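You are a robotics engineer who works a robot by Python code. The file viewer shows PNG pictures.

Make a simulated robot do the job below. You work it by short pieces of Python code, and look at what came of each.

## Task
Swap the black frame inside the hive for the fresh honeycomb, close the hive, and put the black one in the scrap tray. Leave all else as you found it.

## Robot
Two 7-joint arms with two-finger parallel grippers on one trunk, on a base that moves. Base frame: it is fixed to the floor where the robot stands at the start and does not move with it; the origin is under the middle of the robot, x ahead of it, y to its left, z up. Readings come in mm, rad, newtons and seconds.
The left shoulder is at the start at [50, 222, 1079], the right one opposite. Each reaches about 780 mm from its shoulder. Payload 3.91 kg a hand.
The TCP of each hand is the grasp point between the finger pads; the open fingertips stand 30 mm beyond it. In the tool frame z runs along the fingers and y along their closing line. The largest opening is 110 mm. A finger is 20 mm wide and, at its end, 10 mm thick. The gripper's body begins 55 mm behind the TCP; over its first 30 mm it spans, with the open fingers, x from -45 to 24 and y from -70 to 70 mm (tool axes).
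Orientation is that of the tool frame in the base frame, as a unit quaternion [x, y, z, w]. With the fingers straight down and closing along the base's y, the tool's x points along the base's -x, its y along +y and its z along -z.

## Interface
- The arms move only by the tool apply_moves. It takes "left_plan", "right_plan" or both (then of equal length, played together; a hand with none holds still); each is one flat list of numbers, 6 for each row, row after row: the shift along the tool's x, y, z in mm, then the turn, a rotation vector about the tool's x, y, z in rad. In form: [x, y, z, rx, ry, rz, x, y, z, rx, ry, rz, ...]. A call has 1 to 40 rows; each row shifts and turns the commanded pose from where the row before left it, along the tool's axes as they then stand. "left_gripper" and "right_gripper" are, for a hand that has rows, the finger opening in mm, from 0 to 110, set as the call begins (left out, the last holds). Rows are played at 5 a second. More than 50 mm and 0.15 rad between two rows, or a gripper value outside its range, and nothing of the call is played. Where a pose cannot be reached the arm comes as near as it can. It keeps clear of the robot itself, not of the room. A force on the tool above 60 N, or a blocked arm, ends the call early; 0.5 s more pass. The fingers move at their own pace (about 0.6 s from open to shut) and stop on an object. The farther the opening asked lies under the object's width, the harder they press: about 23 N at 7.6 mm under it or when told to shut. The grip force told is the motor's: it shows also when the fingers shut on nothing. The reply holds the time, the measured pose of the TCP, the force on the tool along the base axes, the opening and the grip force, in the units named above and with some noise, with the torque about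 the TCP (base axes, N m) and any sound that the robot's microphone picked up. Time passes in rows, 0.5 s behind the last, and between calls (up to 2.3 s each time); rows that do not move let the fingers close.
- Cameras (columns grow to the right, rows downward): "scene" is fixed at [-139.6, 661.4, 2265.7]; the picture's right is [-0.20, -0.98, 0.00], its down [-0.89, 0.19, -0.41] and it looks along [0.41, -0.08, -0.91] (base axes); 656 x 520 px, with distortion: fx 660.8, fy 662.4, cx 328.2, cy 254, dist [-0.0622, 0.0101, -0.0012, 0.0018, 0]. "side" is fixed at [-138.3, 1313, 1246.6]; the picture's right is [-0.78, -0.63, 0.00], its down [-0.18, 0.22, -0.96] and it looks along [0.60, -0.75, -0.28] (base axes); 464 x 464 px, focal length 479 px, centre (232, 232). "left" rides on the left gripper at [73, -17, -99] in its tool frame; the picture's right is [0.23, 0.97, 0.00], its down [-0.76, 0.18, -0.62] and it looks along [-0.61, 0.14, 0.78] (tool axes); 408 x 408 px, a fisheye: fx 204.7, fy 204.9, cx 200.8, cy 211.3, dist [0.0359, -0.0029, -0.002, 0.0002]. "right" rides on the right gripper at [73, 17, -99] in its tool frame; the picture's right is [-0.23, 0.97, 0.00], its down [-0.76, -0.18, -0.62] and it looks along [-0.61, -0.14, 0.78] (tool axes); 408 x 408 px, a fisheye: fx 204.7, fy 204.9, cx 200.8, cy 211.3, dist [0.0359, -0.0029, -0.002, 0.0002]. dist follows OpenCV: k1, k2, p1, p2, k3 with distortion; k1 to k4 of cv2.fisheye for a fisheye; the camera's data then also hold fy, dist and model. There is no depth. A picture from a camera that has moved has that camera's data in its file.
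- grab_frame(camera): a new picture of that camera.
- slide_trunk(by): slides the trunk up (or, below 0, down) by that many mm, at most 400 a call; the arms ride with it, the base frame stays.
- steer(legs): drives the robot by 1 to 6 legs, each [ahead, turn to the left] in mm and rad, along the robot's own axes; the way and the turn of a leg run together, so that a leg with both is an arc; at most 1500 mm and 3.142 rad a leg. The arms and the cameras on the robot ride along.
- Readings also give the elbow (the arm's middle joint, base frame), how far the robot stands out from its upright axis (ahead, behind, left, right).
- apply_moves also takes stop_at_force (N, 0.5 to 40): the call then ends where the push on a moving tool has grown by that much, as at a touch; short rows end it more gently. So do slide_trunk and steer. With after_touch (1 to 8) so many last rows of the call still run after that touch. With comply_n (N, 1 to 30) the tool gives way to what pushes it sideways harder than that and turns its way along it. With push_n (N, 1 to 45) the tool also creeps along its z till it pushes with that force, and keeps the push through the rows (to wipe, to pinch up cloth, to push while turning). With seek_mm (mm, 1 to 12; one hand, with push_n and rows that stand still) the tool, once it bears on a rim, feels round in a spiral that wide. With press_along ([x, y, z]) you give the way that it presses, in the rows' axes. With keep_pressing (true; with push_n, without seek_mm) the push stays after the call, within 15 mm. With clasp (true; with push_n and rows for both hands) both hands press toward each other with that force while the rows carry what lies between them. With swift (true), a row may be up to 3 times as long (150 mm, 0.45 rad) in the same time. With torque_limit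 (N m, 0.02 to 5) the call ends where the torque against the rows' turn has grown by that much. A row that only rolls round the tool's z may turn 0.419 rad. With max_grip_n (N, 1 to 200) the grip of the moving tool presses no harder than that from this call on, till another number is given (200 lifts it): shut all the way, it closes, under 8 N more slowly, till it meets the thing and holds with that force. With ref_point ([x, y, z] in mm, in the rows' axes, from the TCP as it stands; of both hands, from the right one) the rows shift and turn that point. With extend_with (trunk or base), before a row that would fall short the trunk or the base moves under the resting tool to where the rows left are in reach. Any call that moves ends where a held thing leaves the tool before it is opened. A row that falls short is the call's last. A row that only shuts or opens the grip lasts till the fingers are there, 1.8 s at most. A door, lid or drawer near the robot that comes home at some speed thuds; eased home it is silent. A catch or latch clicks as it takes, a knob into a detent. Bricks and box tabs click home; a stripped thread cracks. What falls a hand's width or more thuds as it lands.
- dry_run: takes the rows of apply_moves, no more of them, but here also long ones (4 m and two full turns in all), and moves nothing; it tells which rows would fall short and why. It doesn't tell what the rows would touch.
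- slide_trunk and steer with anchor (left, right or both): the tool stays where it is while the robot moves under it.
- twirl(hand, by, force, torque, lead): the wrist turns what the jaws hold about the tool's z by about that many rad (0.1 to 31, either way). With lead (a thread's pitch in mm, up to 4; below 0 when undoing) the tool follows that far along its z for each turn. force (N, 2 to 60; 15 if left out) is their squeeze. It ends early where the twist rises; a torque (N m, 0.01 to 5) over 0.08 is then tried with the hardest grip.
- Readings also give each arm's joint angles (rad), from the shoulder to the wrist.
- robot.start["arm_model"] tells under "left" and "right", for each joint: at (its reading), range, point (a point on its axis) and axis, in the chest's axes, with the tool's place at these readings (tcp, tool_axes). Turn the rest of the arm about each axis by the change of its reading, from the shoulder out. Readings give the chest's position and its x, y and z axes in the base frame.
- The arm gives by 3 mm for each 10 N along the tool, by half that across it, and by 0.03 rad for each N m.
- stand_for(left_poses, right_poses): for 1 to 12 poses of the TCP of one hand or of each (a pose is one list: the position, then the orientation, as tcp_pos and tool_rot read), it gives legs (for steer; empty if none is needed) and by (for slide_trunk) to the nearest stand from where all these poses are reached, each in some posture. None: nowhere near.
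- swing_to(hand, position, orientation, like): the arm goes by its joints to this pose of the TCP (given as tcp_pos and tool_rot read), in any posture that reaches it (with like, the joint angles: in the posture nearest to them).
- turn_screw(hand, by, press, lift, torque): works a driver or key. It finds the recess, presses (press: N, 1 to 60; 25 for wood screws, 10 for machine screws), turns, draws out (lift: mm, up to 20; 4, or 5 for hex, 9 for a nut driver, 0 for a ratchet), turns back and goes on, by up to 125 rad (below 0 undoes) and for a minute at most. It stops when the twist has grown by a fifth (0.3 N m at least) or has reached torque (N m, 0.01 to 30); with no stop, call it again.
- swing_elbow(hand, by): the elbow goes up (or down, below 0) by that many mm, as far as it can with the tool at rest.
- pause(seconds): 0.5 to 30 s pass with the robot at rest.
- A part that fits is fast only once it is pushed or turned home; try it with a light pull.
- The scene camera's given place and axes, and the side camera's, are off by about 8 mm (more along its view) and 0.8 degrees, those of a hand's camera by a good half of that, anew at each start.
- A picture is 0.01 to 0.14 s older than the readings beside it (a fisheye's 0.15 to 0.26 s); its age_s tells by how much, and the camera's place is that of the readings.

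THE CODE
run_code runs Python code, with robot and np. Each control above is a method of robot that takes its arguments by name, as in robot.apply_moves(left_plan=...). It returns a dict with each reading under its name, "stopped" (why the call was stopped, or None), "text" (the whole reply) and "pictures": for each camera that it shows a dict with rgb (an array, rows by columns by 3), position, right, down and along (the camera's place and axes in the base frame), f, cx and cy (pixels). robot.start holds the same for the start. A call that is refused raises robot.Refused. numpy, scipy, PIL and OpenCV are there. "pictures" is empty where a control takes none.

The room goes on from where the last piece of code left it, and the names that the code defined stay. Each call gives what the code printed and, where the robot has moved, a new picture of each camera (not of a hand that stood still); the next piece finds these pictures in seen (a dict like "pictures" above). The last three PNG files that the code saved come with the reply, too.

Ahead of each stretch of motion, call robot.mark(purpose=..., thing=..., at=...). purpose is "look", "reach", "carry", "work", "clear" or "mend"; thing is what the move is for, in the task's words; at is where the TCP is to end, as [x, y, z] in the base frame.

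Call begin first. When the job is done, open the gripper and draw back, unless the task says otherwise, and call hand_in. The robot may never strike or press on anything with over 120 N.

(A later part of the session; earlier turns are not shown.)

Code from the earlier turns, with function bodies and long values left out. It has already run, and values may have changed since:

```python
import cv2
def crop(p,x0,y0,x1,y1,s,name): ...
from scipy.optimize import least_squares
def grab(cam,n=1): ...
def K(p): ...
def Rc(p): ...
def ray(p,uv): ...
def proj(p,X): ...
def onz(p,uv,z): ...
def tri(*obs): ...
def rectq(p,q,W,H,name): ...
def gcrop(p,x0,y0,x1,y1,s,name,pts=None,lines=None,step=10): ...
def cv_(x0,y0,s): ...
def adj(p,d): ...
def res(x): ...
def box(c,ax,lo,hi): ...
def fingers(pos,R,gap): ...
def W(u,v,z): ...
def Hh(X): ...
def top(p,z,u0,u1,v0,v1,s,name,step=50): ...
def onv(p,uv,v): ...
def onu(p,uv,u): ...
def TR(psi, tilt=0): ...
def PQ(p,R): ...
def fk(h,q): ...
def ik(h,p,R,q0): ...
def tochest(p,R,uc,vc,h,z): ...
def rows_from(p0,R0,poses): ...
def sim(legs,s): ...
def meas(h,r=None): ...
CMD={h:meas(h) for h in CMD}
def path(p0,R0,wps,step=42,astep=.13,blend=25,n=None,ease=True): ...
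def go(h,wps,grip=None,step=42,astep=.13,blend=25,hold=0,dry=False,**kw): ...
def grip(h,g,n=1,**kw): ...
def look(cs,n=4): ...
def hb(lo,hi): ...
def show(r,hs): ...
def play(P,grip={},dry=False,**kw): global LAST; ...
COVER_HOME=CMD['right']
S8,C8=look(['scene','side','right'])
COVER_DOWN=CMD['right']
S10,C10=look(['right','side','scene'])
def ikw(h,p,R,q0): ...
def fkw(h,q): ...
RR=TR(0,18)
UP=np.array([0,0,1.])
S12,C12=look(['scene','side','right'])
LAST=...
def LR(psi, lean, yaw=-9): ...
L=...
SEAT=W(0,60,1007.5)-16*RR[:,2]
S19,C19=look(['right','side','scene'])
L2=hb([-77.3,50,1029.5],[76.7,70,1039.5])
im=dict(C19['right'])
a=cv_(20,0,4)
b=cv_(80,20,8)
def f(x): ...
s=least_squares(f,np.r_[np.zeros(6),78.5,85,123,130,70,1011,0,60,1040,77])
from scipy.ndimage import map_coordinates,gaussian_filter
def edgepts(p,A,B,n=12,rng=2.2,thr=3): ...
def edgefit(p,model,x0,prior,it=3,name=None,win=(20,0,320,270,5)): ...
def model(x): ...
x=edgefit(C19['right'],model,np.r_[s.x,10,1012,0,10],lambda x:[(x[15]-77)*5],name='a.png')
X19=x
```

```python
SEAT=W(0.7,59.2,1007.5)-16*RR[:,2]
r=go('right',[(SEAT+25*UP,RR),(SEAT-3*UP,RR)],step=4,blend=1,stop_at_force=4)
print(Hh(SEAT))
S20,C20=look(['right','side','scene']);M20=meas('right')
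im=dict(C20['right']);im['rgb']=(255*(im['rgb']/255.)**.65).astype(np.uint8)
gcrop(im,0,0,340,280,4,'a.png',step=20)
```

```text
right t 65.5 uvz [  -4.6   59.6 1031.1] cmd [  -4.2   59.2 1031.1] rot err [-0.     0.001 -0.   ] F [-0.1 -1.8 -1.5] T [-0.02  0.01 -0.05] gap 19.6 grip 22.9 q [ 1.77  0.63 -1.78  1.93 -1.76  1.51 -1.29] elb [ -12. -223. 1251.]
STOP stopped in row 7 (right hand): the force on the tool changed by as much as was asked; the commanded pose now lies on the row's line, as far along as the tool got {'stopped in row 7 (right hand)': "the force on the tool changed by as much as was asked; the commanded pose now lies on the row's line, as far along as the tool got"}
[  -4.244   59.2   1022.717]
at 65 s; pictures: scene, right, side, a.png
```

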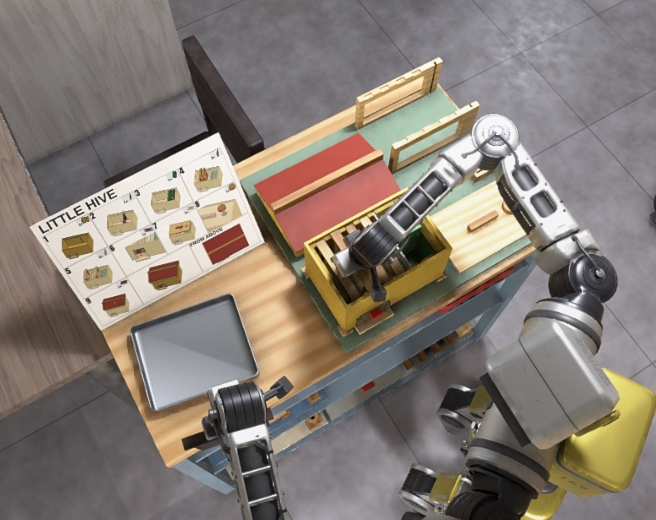

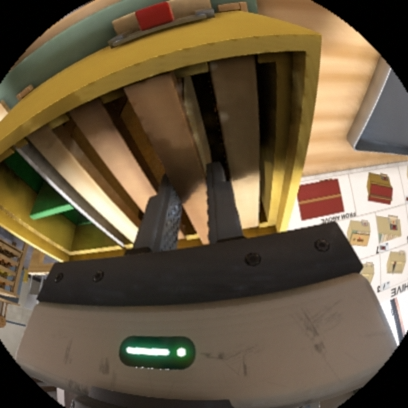

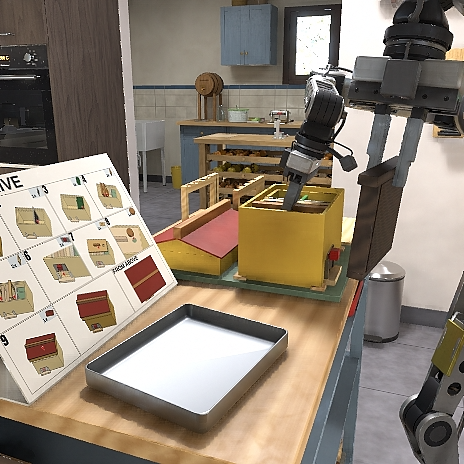

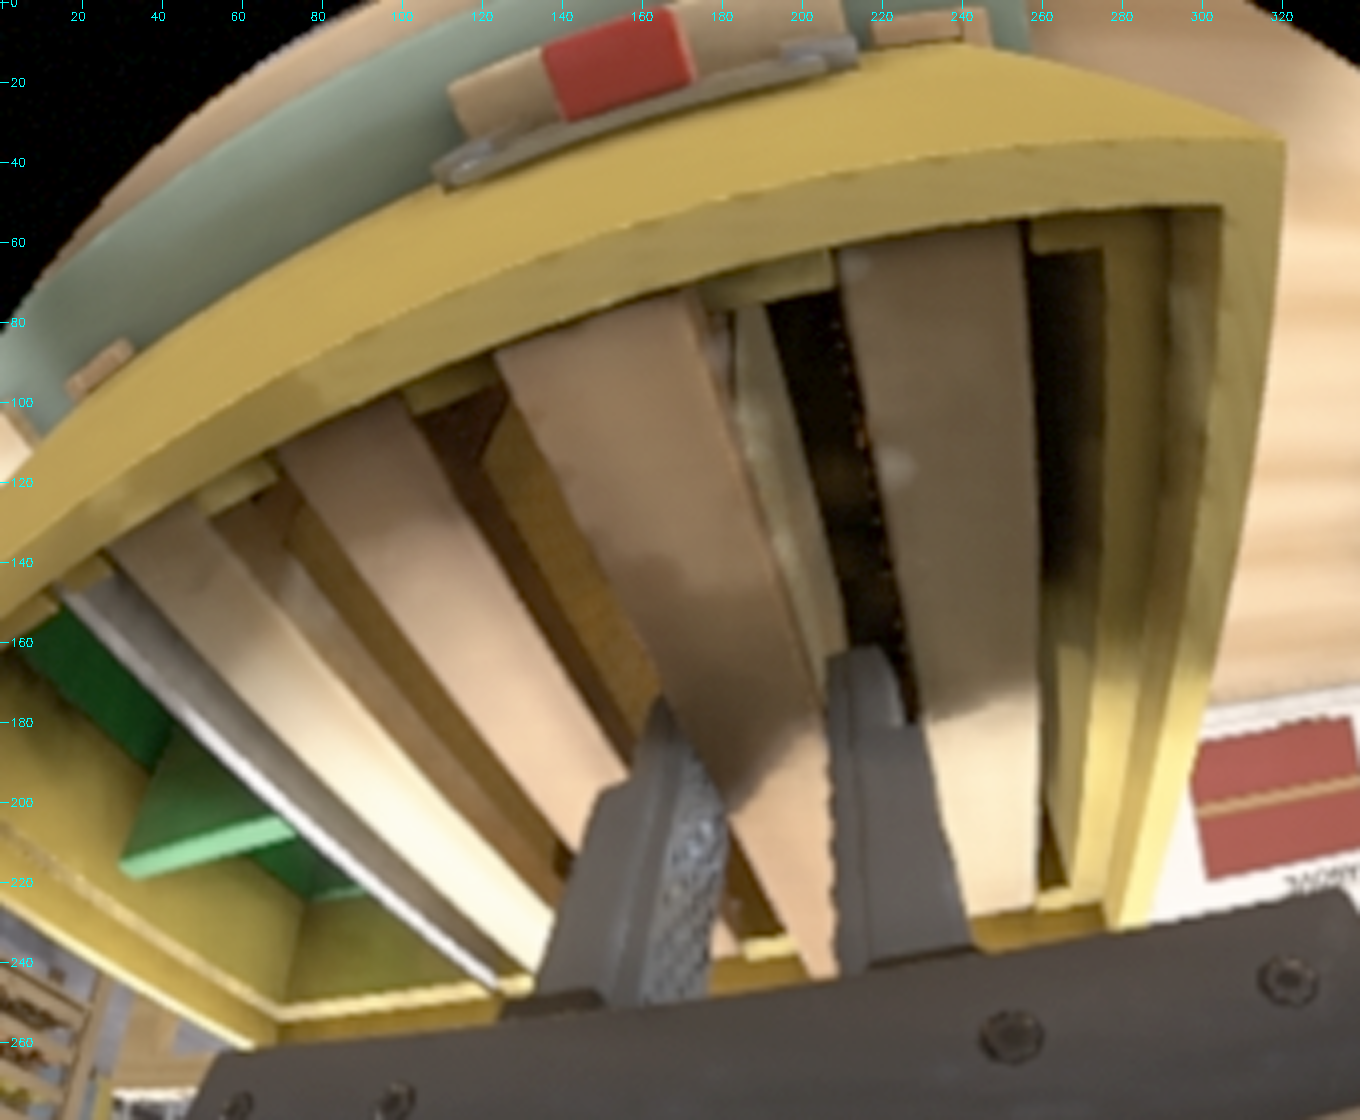

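```python
a=cv_(0,0,4)
def f(d):
    c=adj(C20['right'],d);ui,uo,vi,vo,ul,zl=X19[6:12]
    O=[((-uo,vo,1025),a(1286,142)),((-ui,vi,1025),a(1223,206)),((-ul,85,zl),a(834,286)),((-ul,107,zl),a(1032,251)),((-ul,35,zl),a(413,416)),((-ul,13,zl),a(275,484)),((ul,-vi+8,zl),a(280,1007)),((ul,vi-8,zl),a(1070,886))]
    return np.ravel([proj(c,W(*X))-u for X,u in O])
s=least_squares(f,np.zeros(6));print(s.x,s.fun.round(1))
def model2(x):
    ui,uo,vi,vo,ul,zl=X19[6:12];w=X19[16];zf=X19[17];bv,bz,by=x[6:];bh=10;bu=0
    B=lambda u,v,z:(bu+u,bv+v+by*u/77,bz+z)
    return [((-uo,5,1025),(-uo,125,1025)),((-ui,0,1025),(-ui,118,1025)),((-80,vo,1025),(50,vo,1025)),((-74,vi,1025),(50,vi,1025)),
     ((-ul,73,zl),(-ul,83,zl)),((-ul,1,zl),(-ul,11,zl)),((ul,-108,zl),(ul,-45,zl)),((30,-vi,1025),(66,-vi,1025)),
     ((-66,96-w,zf),(-10,96-w,zf)),((-66,96+w,zf),(66,96+w,zf)),((-66,24-w,zf),(20,24-w,zf)),((-66,-12-w,zf),(66,-12-w,zf)),((-66,24+w,zf),(0,24+w,zf)),((-66,-12+w,zf),(45,-12+w,zf)),
     (B(-73,-w,0),B(-25,-w,0)),(B(18,-w,0),B(66,-w,0)),(B(-66,w,-bh),B(-20,w,-bh))]
x=edgefit(C20['right'],model2,np.r_[s.x,60.5,1020,0],lambda x:[],name='a.png');print(x)
# the bar's pose carried over from the last picture (it is fixed in the hand)
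c0=adj(C19['right'],X19[:6]);c1=adj(C20['right'],x[:6])
for u in (-77,77):
    X=W(X19[12]+u,X19[13]+X19[18]*u/77,X19[14]);print(Hh(c1['position']+Rc(c1)@(Rc(c0).T@(X-c0['position']))))
print(Hh(c0['position']),Hh(c1['position']))
print(LAST['text'])
gcrop(C20['side'],230,160,350,230,11,'c.png')
```

```text
[ 2.932 -1.864  0.408 -0.007  0.001  0.004] [ 0.3 -0.2 -0.1 -0.4 -0.6  0.2  0.3  0.8  0.1  0.4  0.1 -0.6 -0.5  0.1  0.4 -0.4]
med 0.1 [12, 12, 12, 12, 12, 12, 12, 12, 12, 12, 12, 12, 12, 12, 10, 12, 11]
[   3.69    -1.304    0.575   -0.002   -0.004   -0.002   60.952 1022.134   -0.125]
[ -74.954   60.112 1019.037]
[  79.047   59.632 1019.098]
[-101.507   83.811 1123.058] [ -99.589   82.938 1103.197]
clock: 65.5
left_tcp_pos: [71.7, 782.1, 1175.6]
left_tool_rot: [0.753, -0.648, -0.049, -0.101]
left_wrist_force: [-0.3, 0.6, -1.1]
left_wrist_torque: [0.01, 0.07, -0.01]
left_finger_gap: 19.7
left_grip_force: 23.1
left_joint angles: [1.92, 0.93, -1.527, 1.721, 1.614, -1.785, 1.632]
left_elbow: [-213.5, 711.8, 1275.6]
right_tcp_pos: [380.9, 494.5, 1031.1]
right_tool_rot: [-0.159, 0.975, 0.025, 0.154]
right_wrist_force: [0.5, -1.7, -1.5]
right_wrist_torque: [-0.02, 0.0, -0.05]
right_finger_gap: 19.6
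right_grip_force: 22.9
right_joint angles: [1.766, 0.628, -1.784, 1.93, -1.761, 1.506, -1.292]
right_elbow: [464.0, 223.9, 1251.2]
right joints allow a turn about the tool's z of: [4.363, -1.745]
trunk travel left (down, up): [-449.0, 33.0]
robot x, y, heading: [-20.3, 246.4, 0.872]
stands out: [515.0, 293.0, 512.0, 445.0]
chest position: [-20.8, 244.0, 1207.5]
chest axes: [[0.6472, 0.7624, -0.0002], [-0.7624, 0.6472, 0.0001], [0.0002, 0.0001, 1.0]]
stopped in row 7 (right hand): the force on the tool changed by as much as was asked; the commanded pose now lies on the row's line, as far along as the tool got
at 65 s; pictures: a.png, c.png
```

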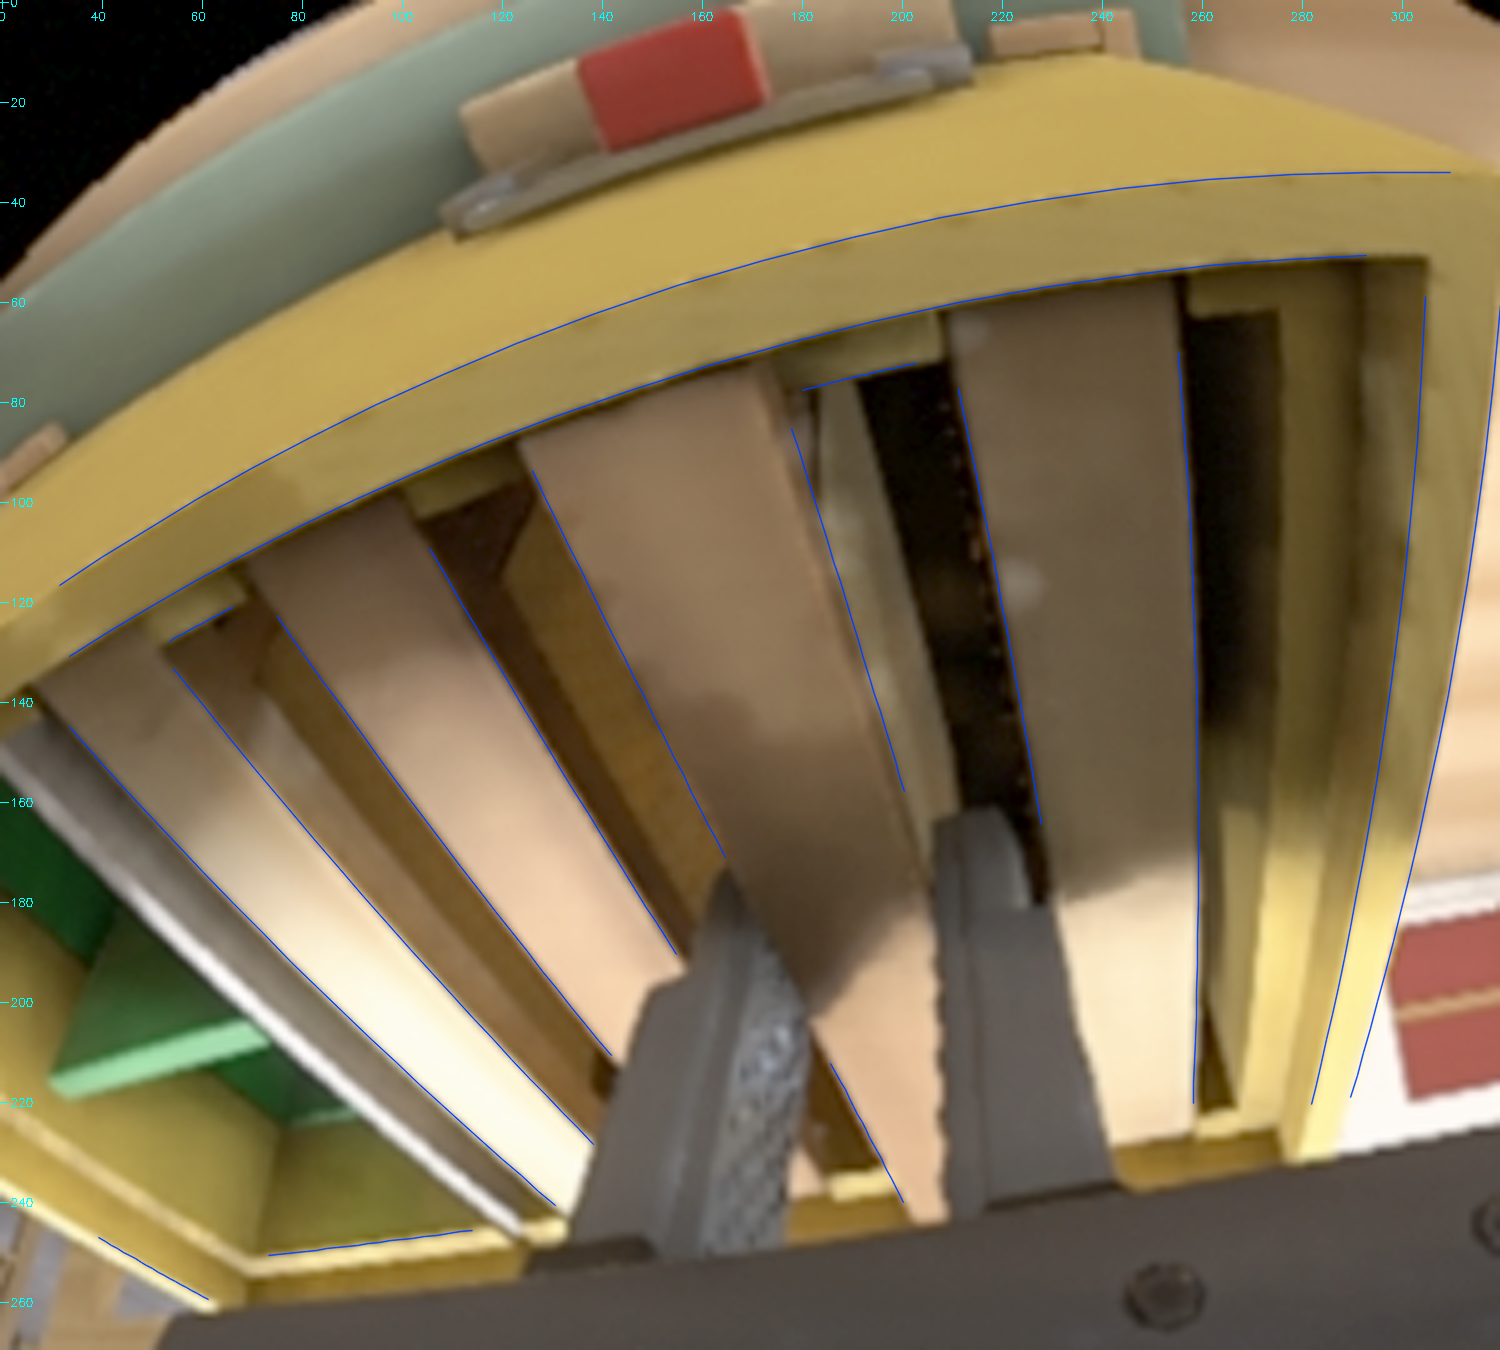

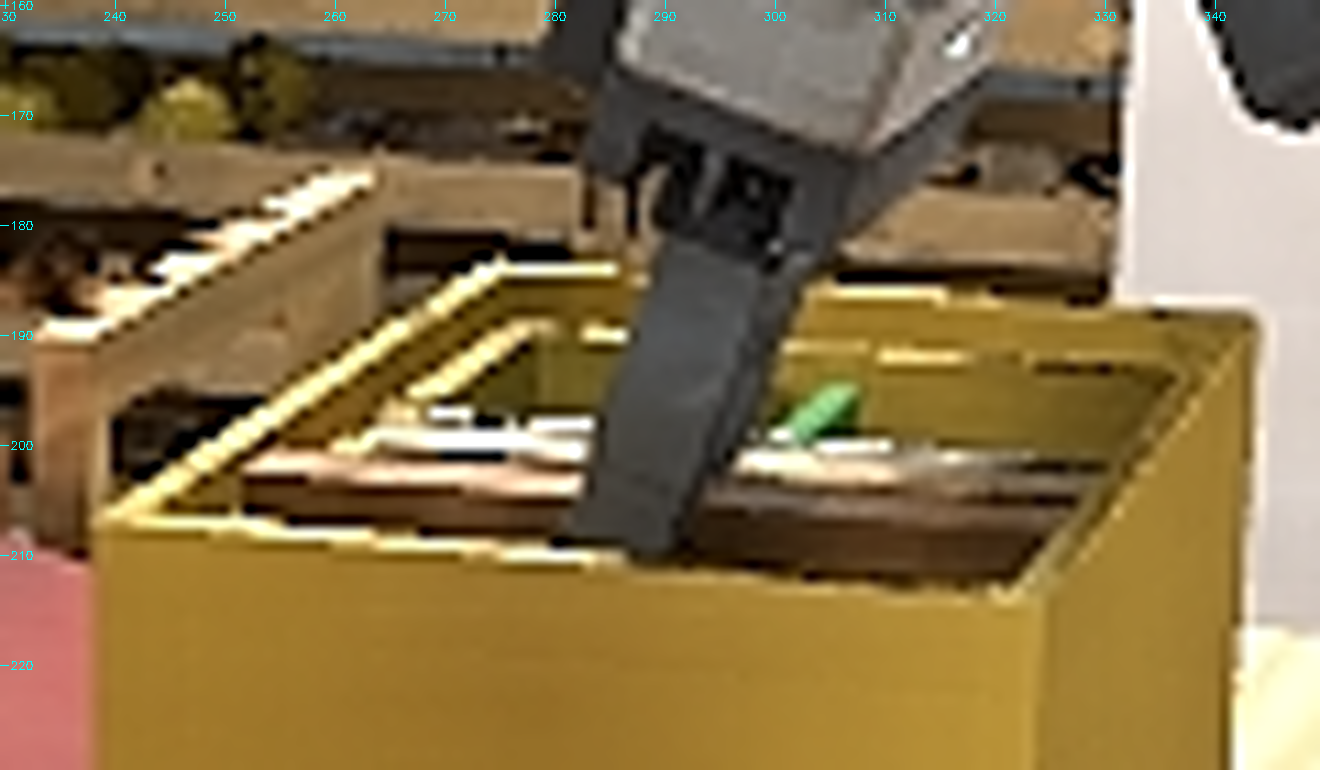

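```python
SEAT=W(0.3,58.4,1007.5)-16*RR[:,2]
P=[(SEAT+8.4*UP,RR)]+[(SEAT+z*UP,RR) for z in (7,5,2.5,0,-2,-4)]
r=play({'right':P},stop_at_force=5)
S21,C21=look(['right','side','scene']);M21=meas('right')
im=dict(C21['right']);im['rgb']=(255*(im['rgb']/255.)**.65).astype(np.uint8)
gcrop(im,0,0,360,280,4,'a.png',step=20)
```

```text
right t 67.1 uvz [  -4.2   58.4 1021.6] cmd [  -4.6   58.4 1018.7] rot err [ 0.001 -0.004  0.002] F [-0.5  0.3  3.9] T [-0.06  0.13 -0.06] gap 19.6 grip 23.0 q [ 1.74  0.63 -1.8   1.94 -1.79  1.49 -1.28] elb [  -9. -222. 1248.]
at 67 s; pictures: scene, right, side, a.png
```

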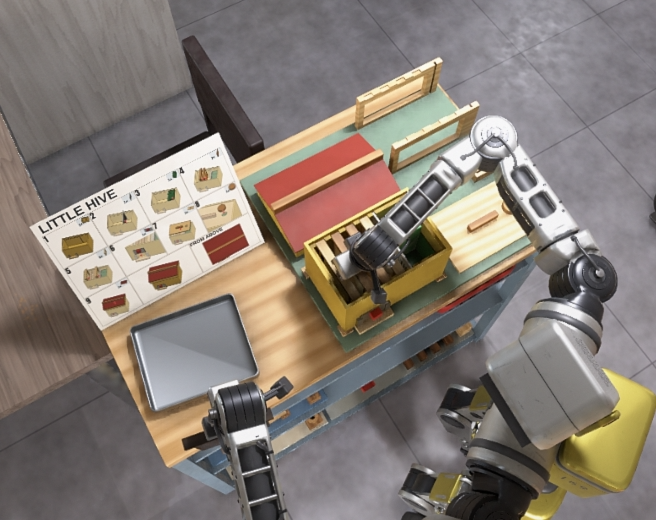

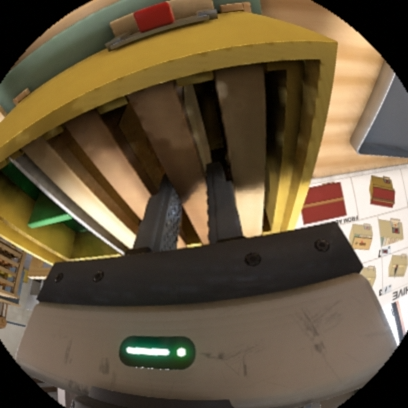

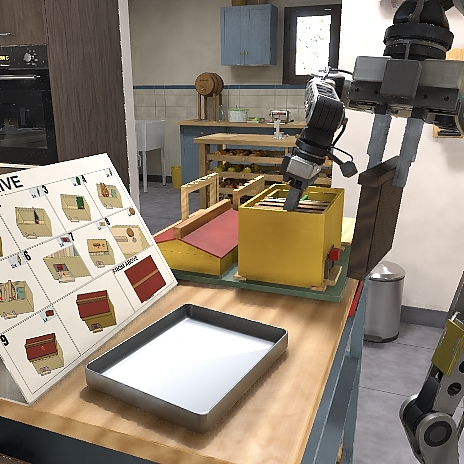

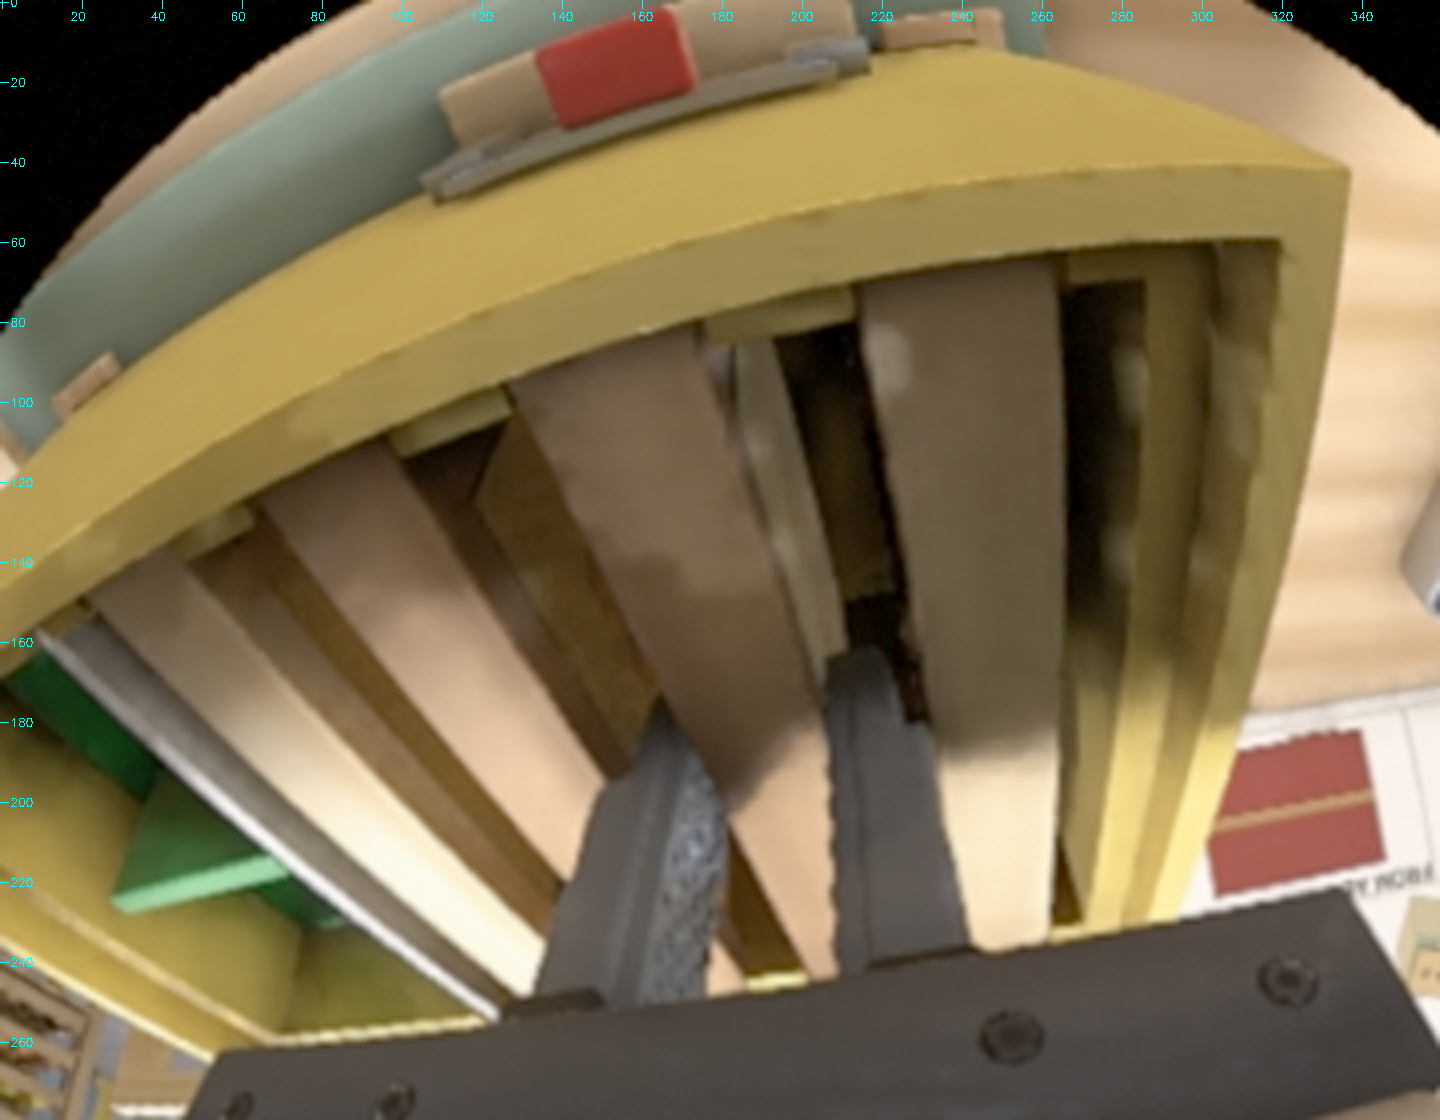

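```python
robot.mark(purpose='clear',thing='fresh honeycomb',at=list(SEAT+70*UP))
r=play({'right':[(SEAT-2*UP,RR)]*2},{'right':26})
if r['right_finger_gap']>24:
    robot.mark(purpose='reach',thing='inner cover',at=list(COVER_DOWN[0]))
    P=path(*CMD['right'],[(SEAT+24*UP,RR)],step=13,ease=False)
    P+=path(*P[-1],[(SEAT+70*UP,RR),(W(-25,-293,1085),TR(-85)),(W(-25,-293,945),TR(-90))],step=38,blend=35)
    P+=[P[-1]]
    if play({'right':P},dry=True): r=play({'right':P})
S22,C22=look(['right','side','scene']);M22=meas('right')
top(C22['scene'],1012,-110,110,-150,150,4,'a.png',20)
gcrop(C22['side'],230,170,350,230,11,'b.png')
```

```text
right t 67.8 uvz [  -4.2   58.5 1021.5] cmd [  -4.6   58.4 1020.7] rot err [-0.002 -0.005  0.002] F [0.4 0.2 0. ] T [-0.03  0.   -0.01] gap 25.7 grip 0.1 q [ 1.75  0.63 -1.8   1.94 -1.79  1.49 -1.28] elb [  -9. -222. 1248.]
every row is in reach
right t 72.4 uvz [ -26.3 -291.7  944. ] cmd [ -25. -293.  945.] rot err [ 0.001 -0.004  0.002] F [0.1 0.6 0.1] T [ 0.01 -0.03 -0.01] gap 25.7 grip 0.0 q [ 1.82  1.91 -2.04  2.21 -1.78  1.43 -0.69] elb [-225. -498. 1178.]
at 72 s; pictures: scene, right, side, a.png, b.png
```

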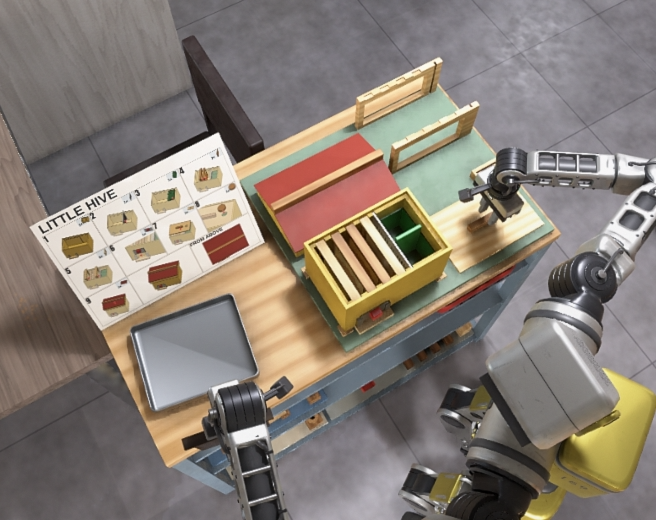

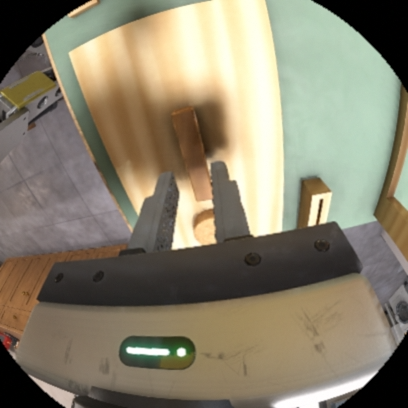

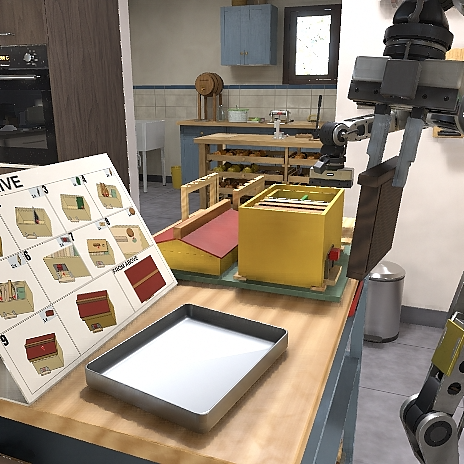

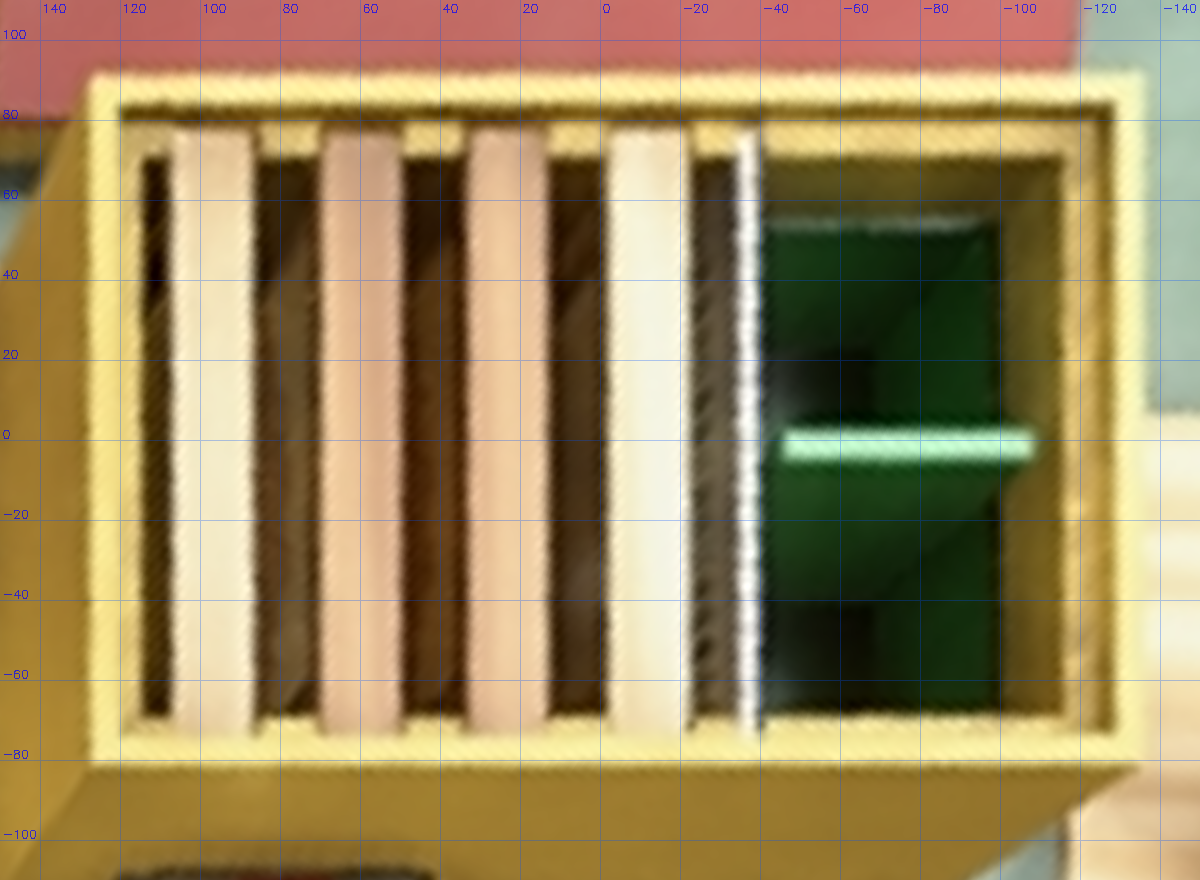

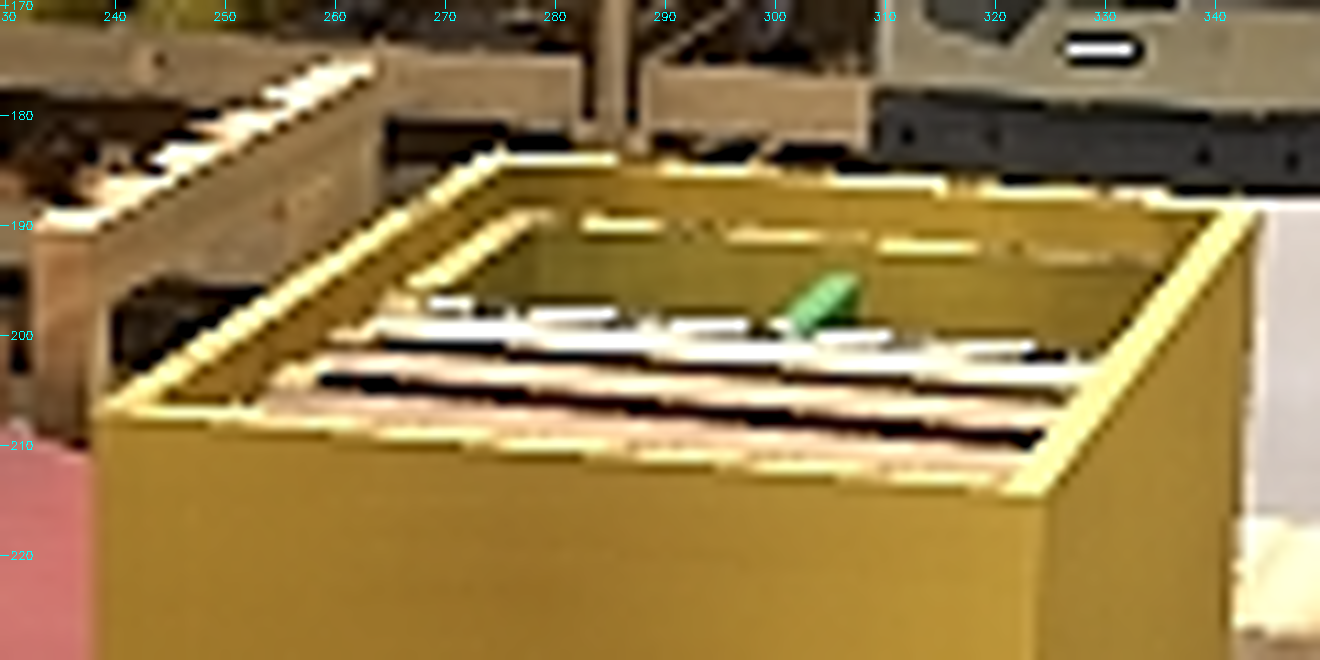

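```python
r=go('right',[(W(-25,-293,917),TR(-90))],step=14)
r=grip('right',0)
S23,C23=look(['right','side','scene']);M23=meas('right')
def cmp(p,q,name,win=(20,0,388,280),s=4):
    g=lambda x:cv2.cvtColor(x['rgb'],cv2.COLOR_RGB2GRAY)
    gcrop({'rgb':np.dstack([g(p),g(q),g(q)])},*win,s,name,step=20)
cmp(S10['right'],S23['right'],'a.png')
cmp(S8['right'],S23['right'],'b.png')
gcrop(C12['scene'],420,160,560,280,8,'c.png')
```

```text
right t 73.4 uvz [ -27.2 -292.2  918.3] cmd [ -25. -293.  917.] rot err [ 0.002 -0.006  0.003] F [-0.6 -0.3 -0.4] T [-0.03 -0.01  0.  ] gap 25.7 grip 0.1 q [ 1.78  1.88 -2.12  2.18 -1.83  1.32 -0.68] elb [-214. -498. 1184.]
right t 74.0 uvz [ -26.  -292.9  917.7] cmd [ -25. -293.  917.] rot err [ 0.002 -0.003  0.   ] F [ 1.3 -0.1  0.3] T [ 0.    0.01 -0.03] gap 15.5 grip 23.1 q [ 1.78  1.88 -2.12  2.18 -1.83  1.32 -0.68] elb [-217. -499. 1179.]
  meanF [ 0.28  0.   -0.05]
at 74 s; pictures: scene, right, side, a.png, b.png, c.png
```

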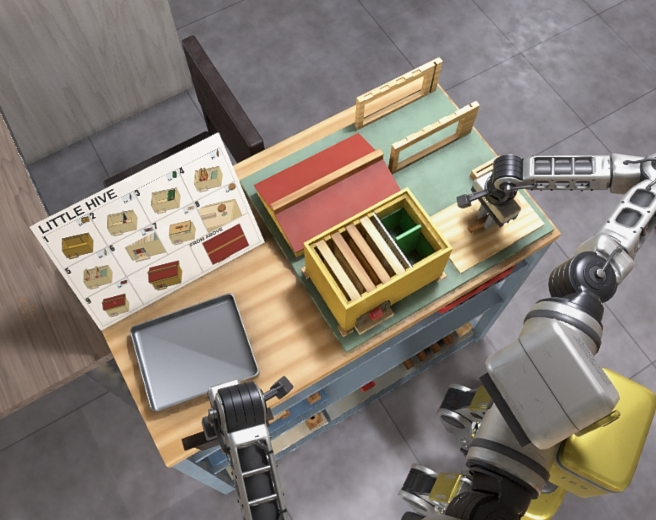

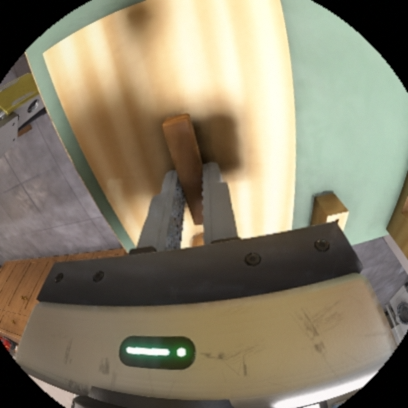

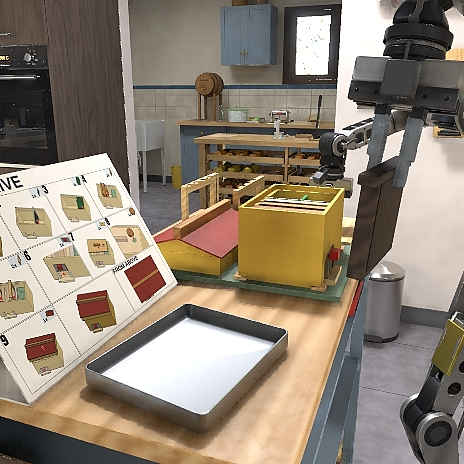

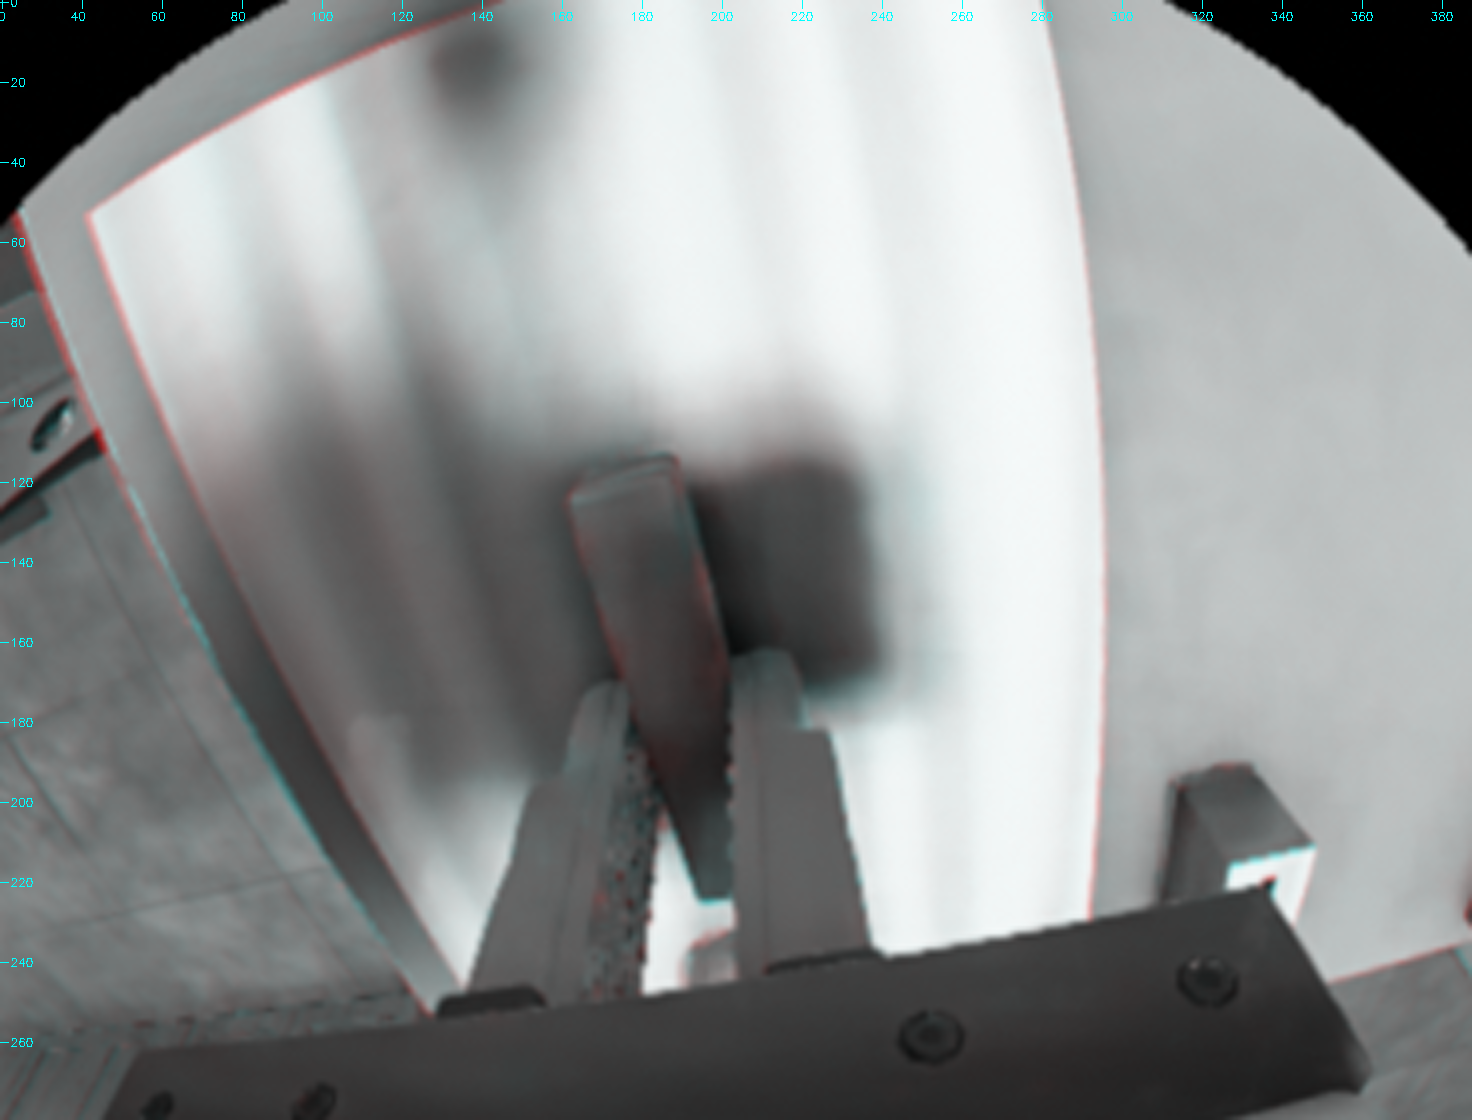

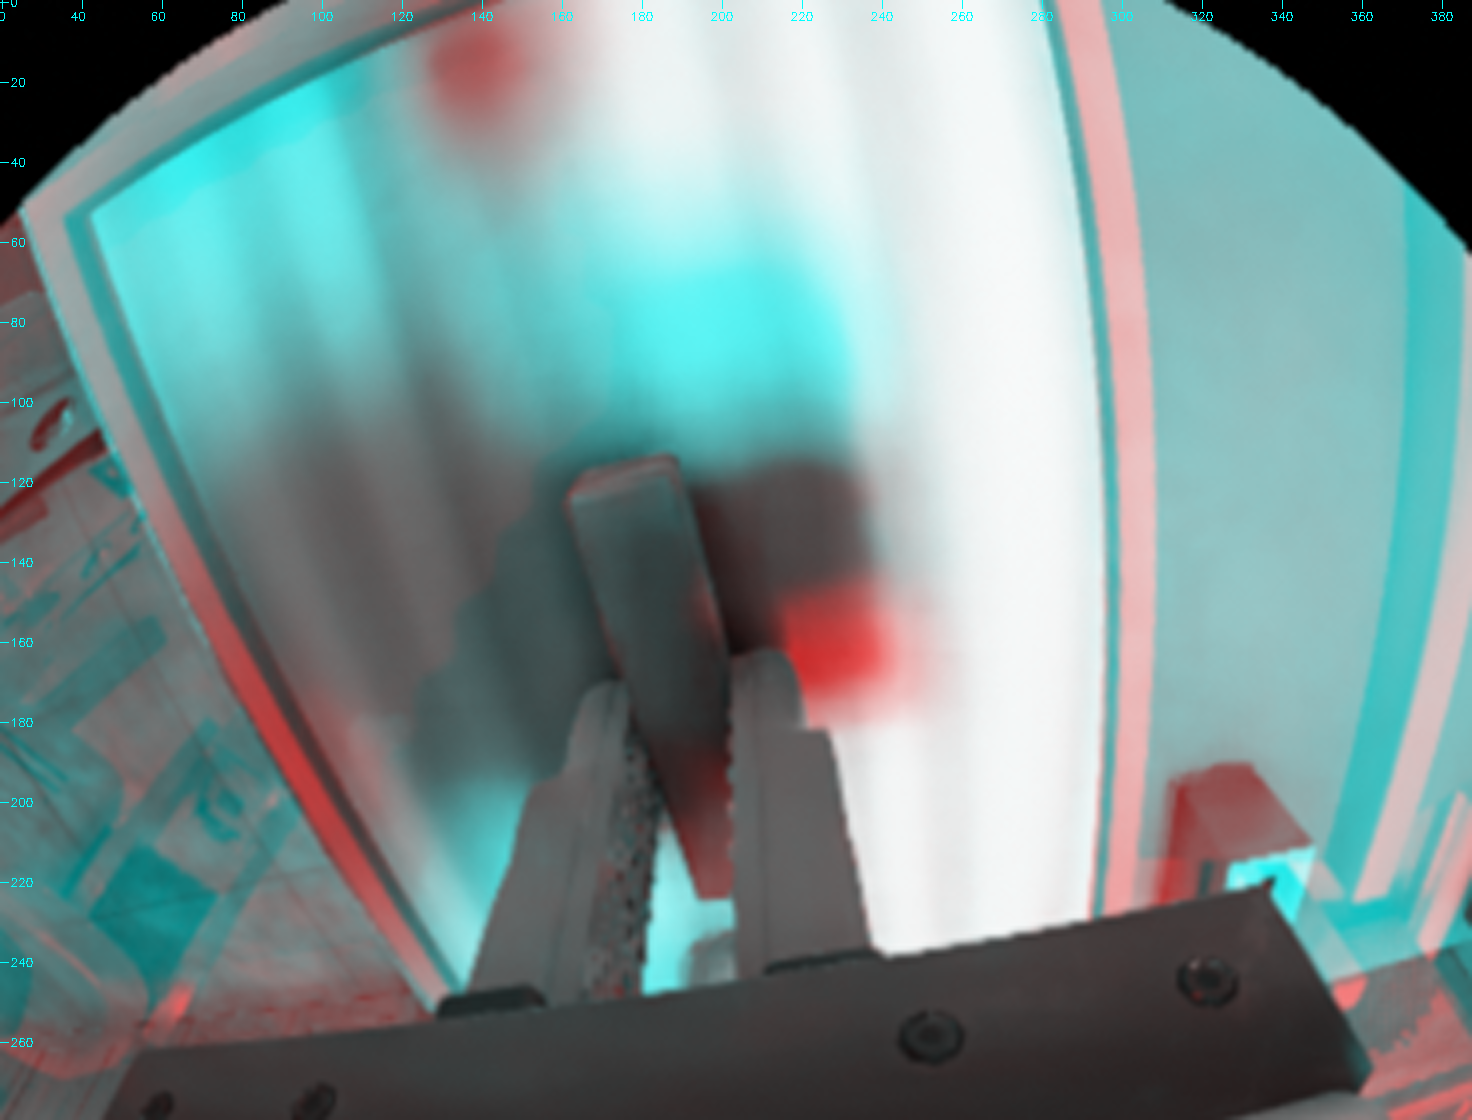

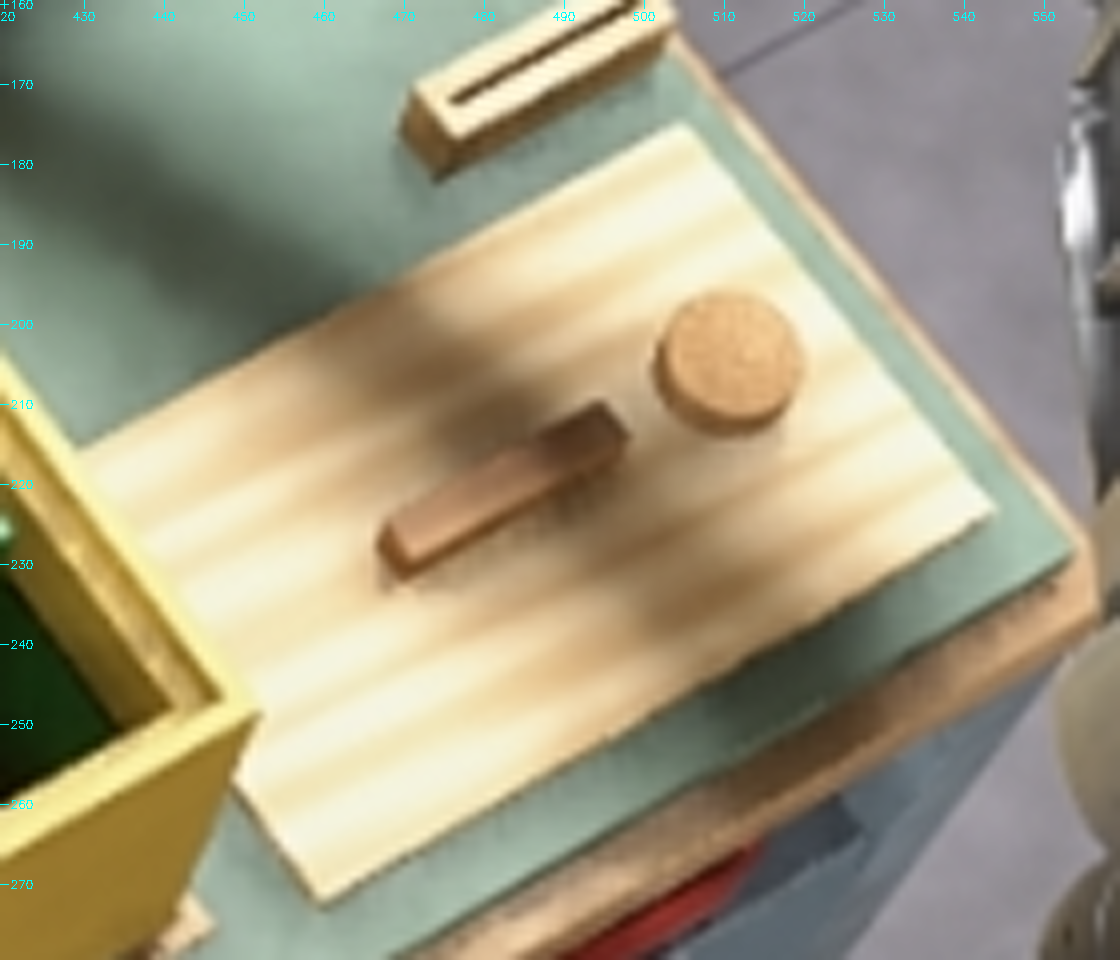

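```python
robot.mark(purpose='carry',thing='inner cover',at=list(COVER_HOME[0]))
P=path(*CMD['right'],[(W(-25,-293,1108),TR(-90)),(W(-0.3,-3,1108),TR(-90)),(W(-0.3,-3,1074),TR(-90))],step=30,blend=30)
P+=[P[-1]]
r=play({'right':P})
S24,C24=look(['right','side','scene']);M24=meas('right')
gcrop(C24['right'],20,0,388,280,4,'a.png',step=20)
top(C24['scene'],1025,-110,110,-150,150,4,'b.png',20)
gcrop(C24['side'],230,160,350,230,11,'c.png')
```

```text
right t 78.3 uvz [  -1.4   -2.5 1075. ] cmd [  -0.3   -3.  1074. ] rot err [0.002 0.004 0.   ] F [-0.1  0.7 -1.2] T [0.01 0.01 0.  ] gap 15.5 grip 23.1 q [ 1.8   0.86 -1.66  1.89 -1.4   1.6  -0.01] elb [ -20. -290. 1252.]
at 78 s; pictures: scene, right, side, a.png, b.png, c.png
```

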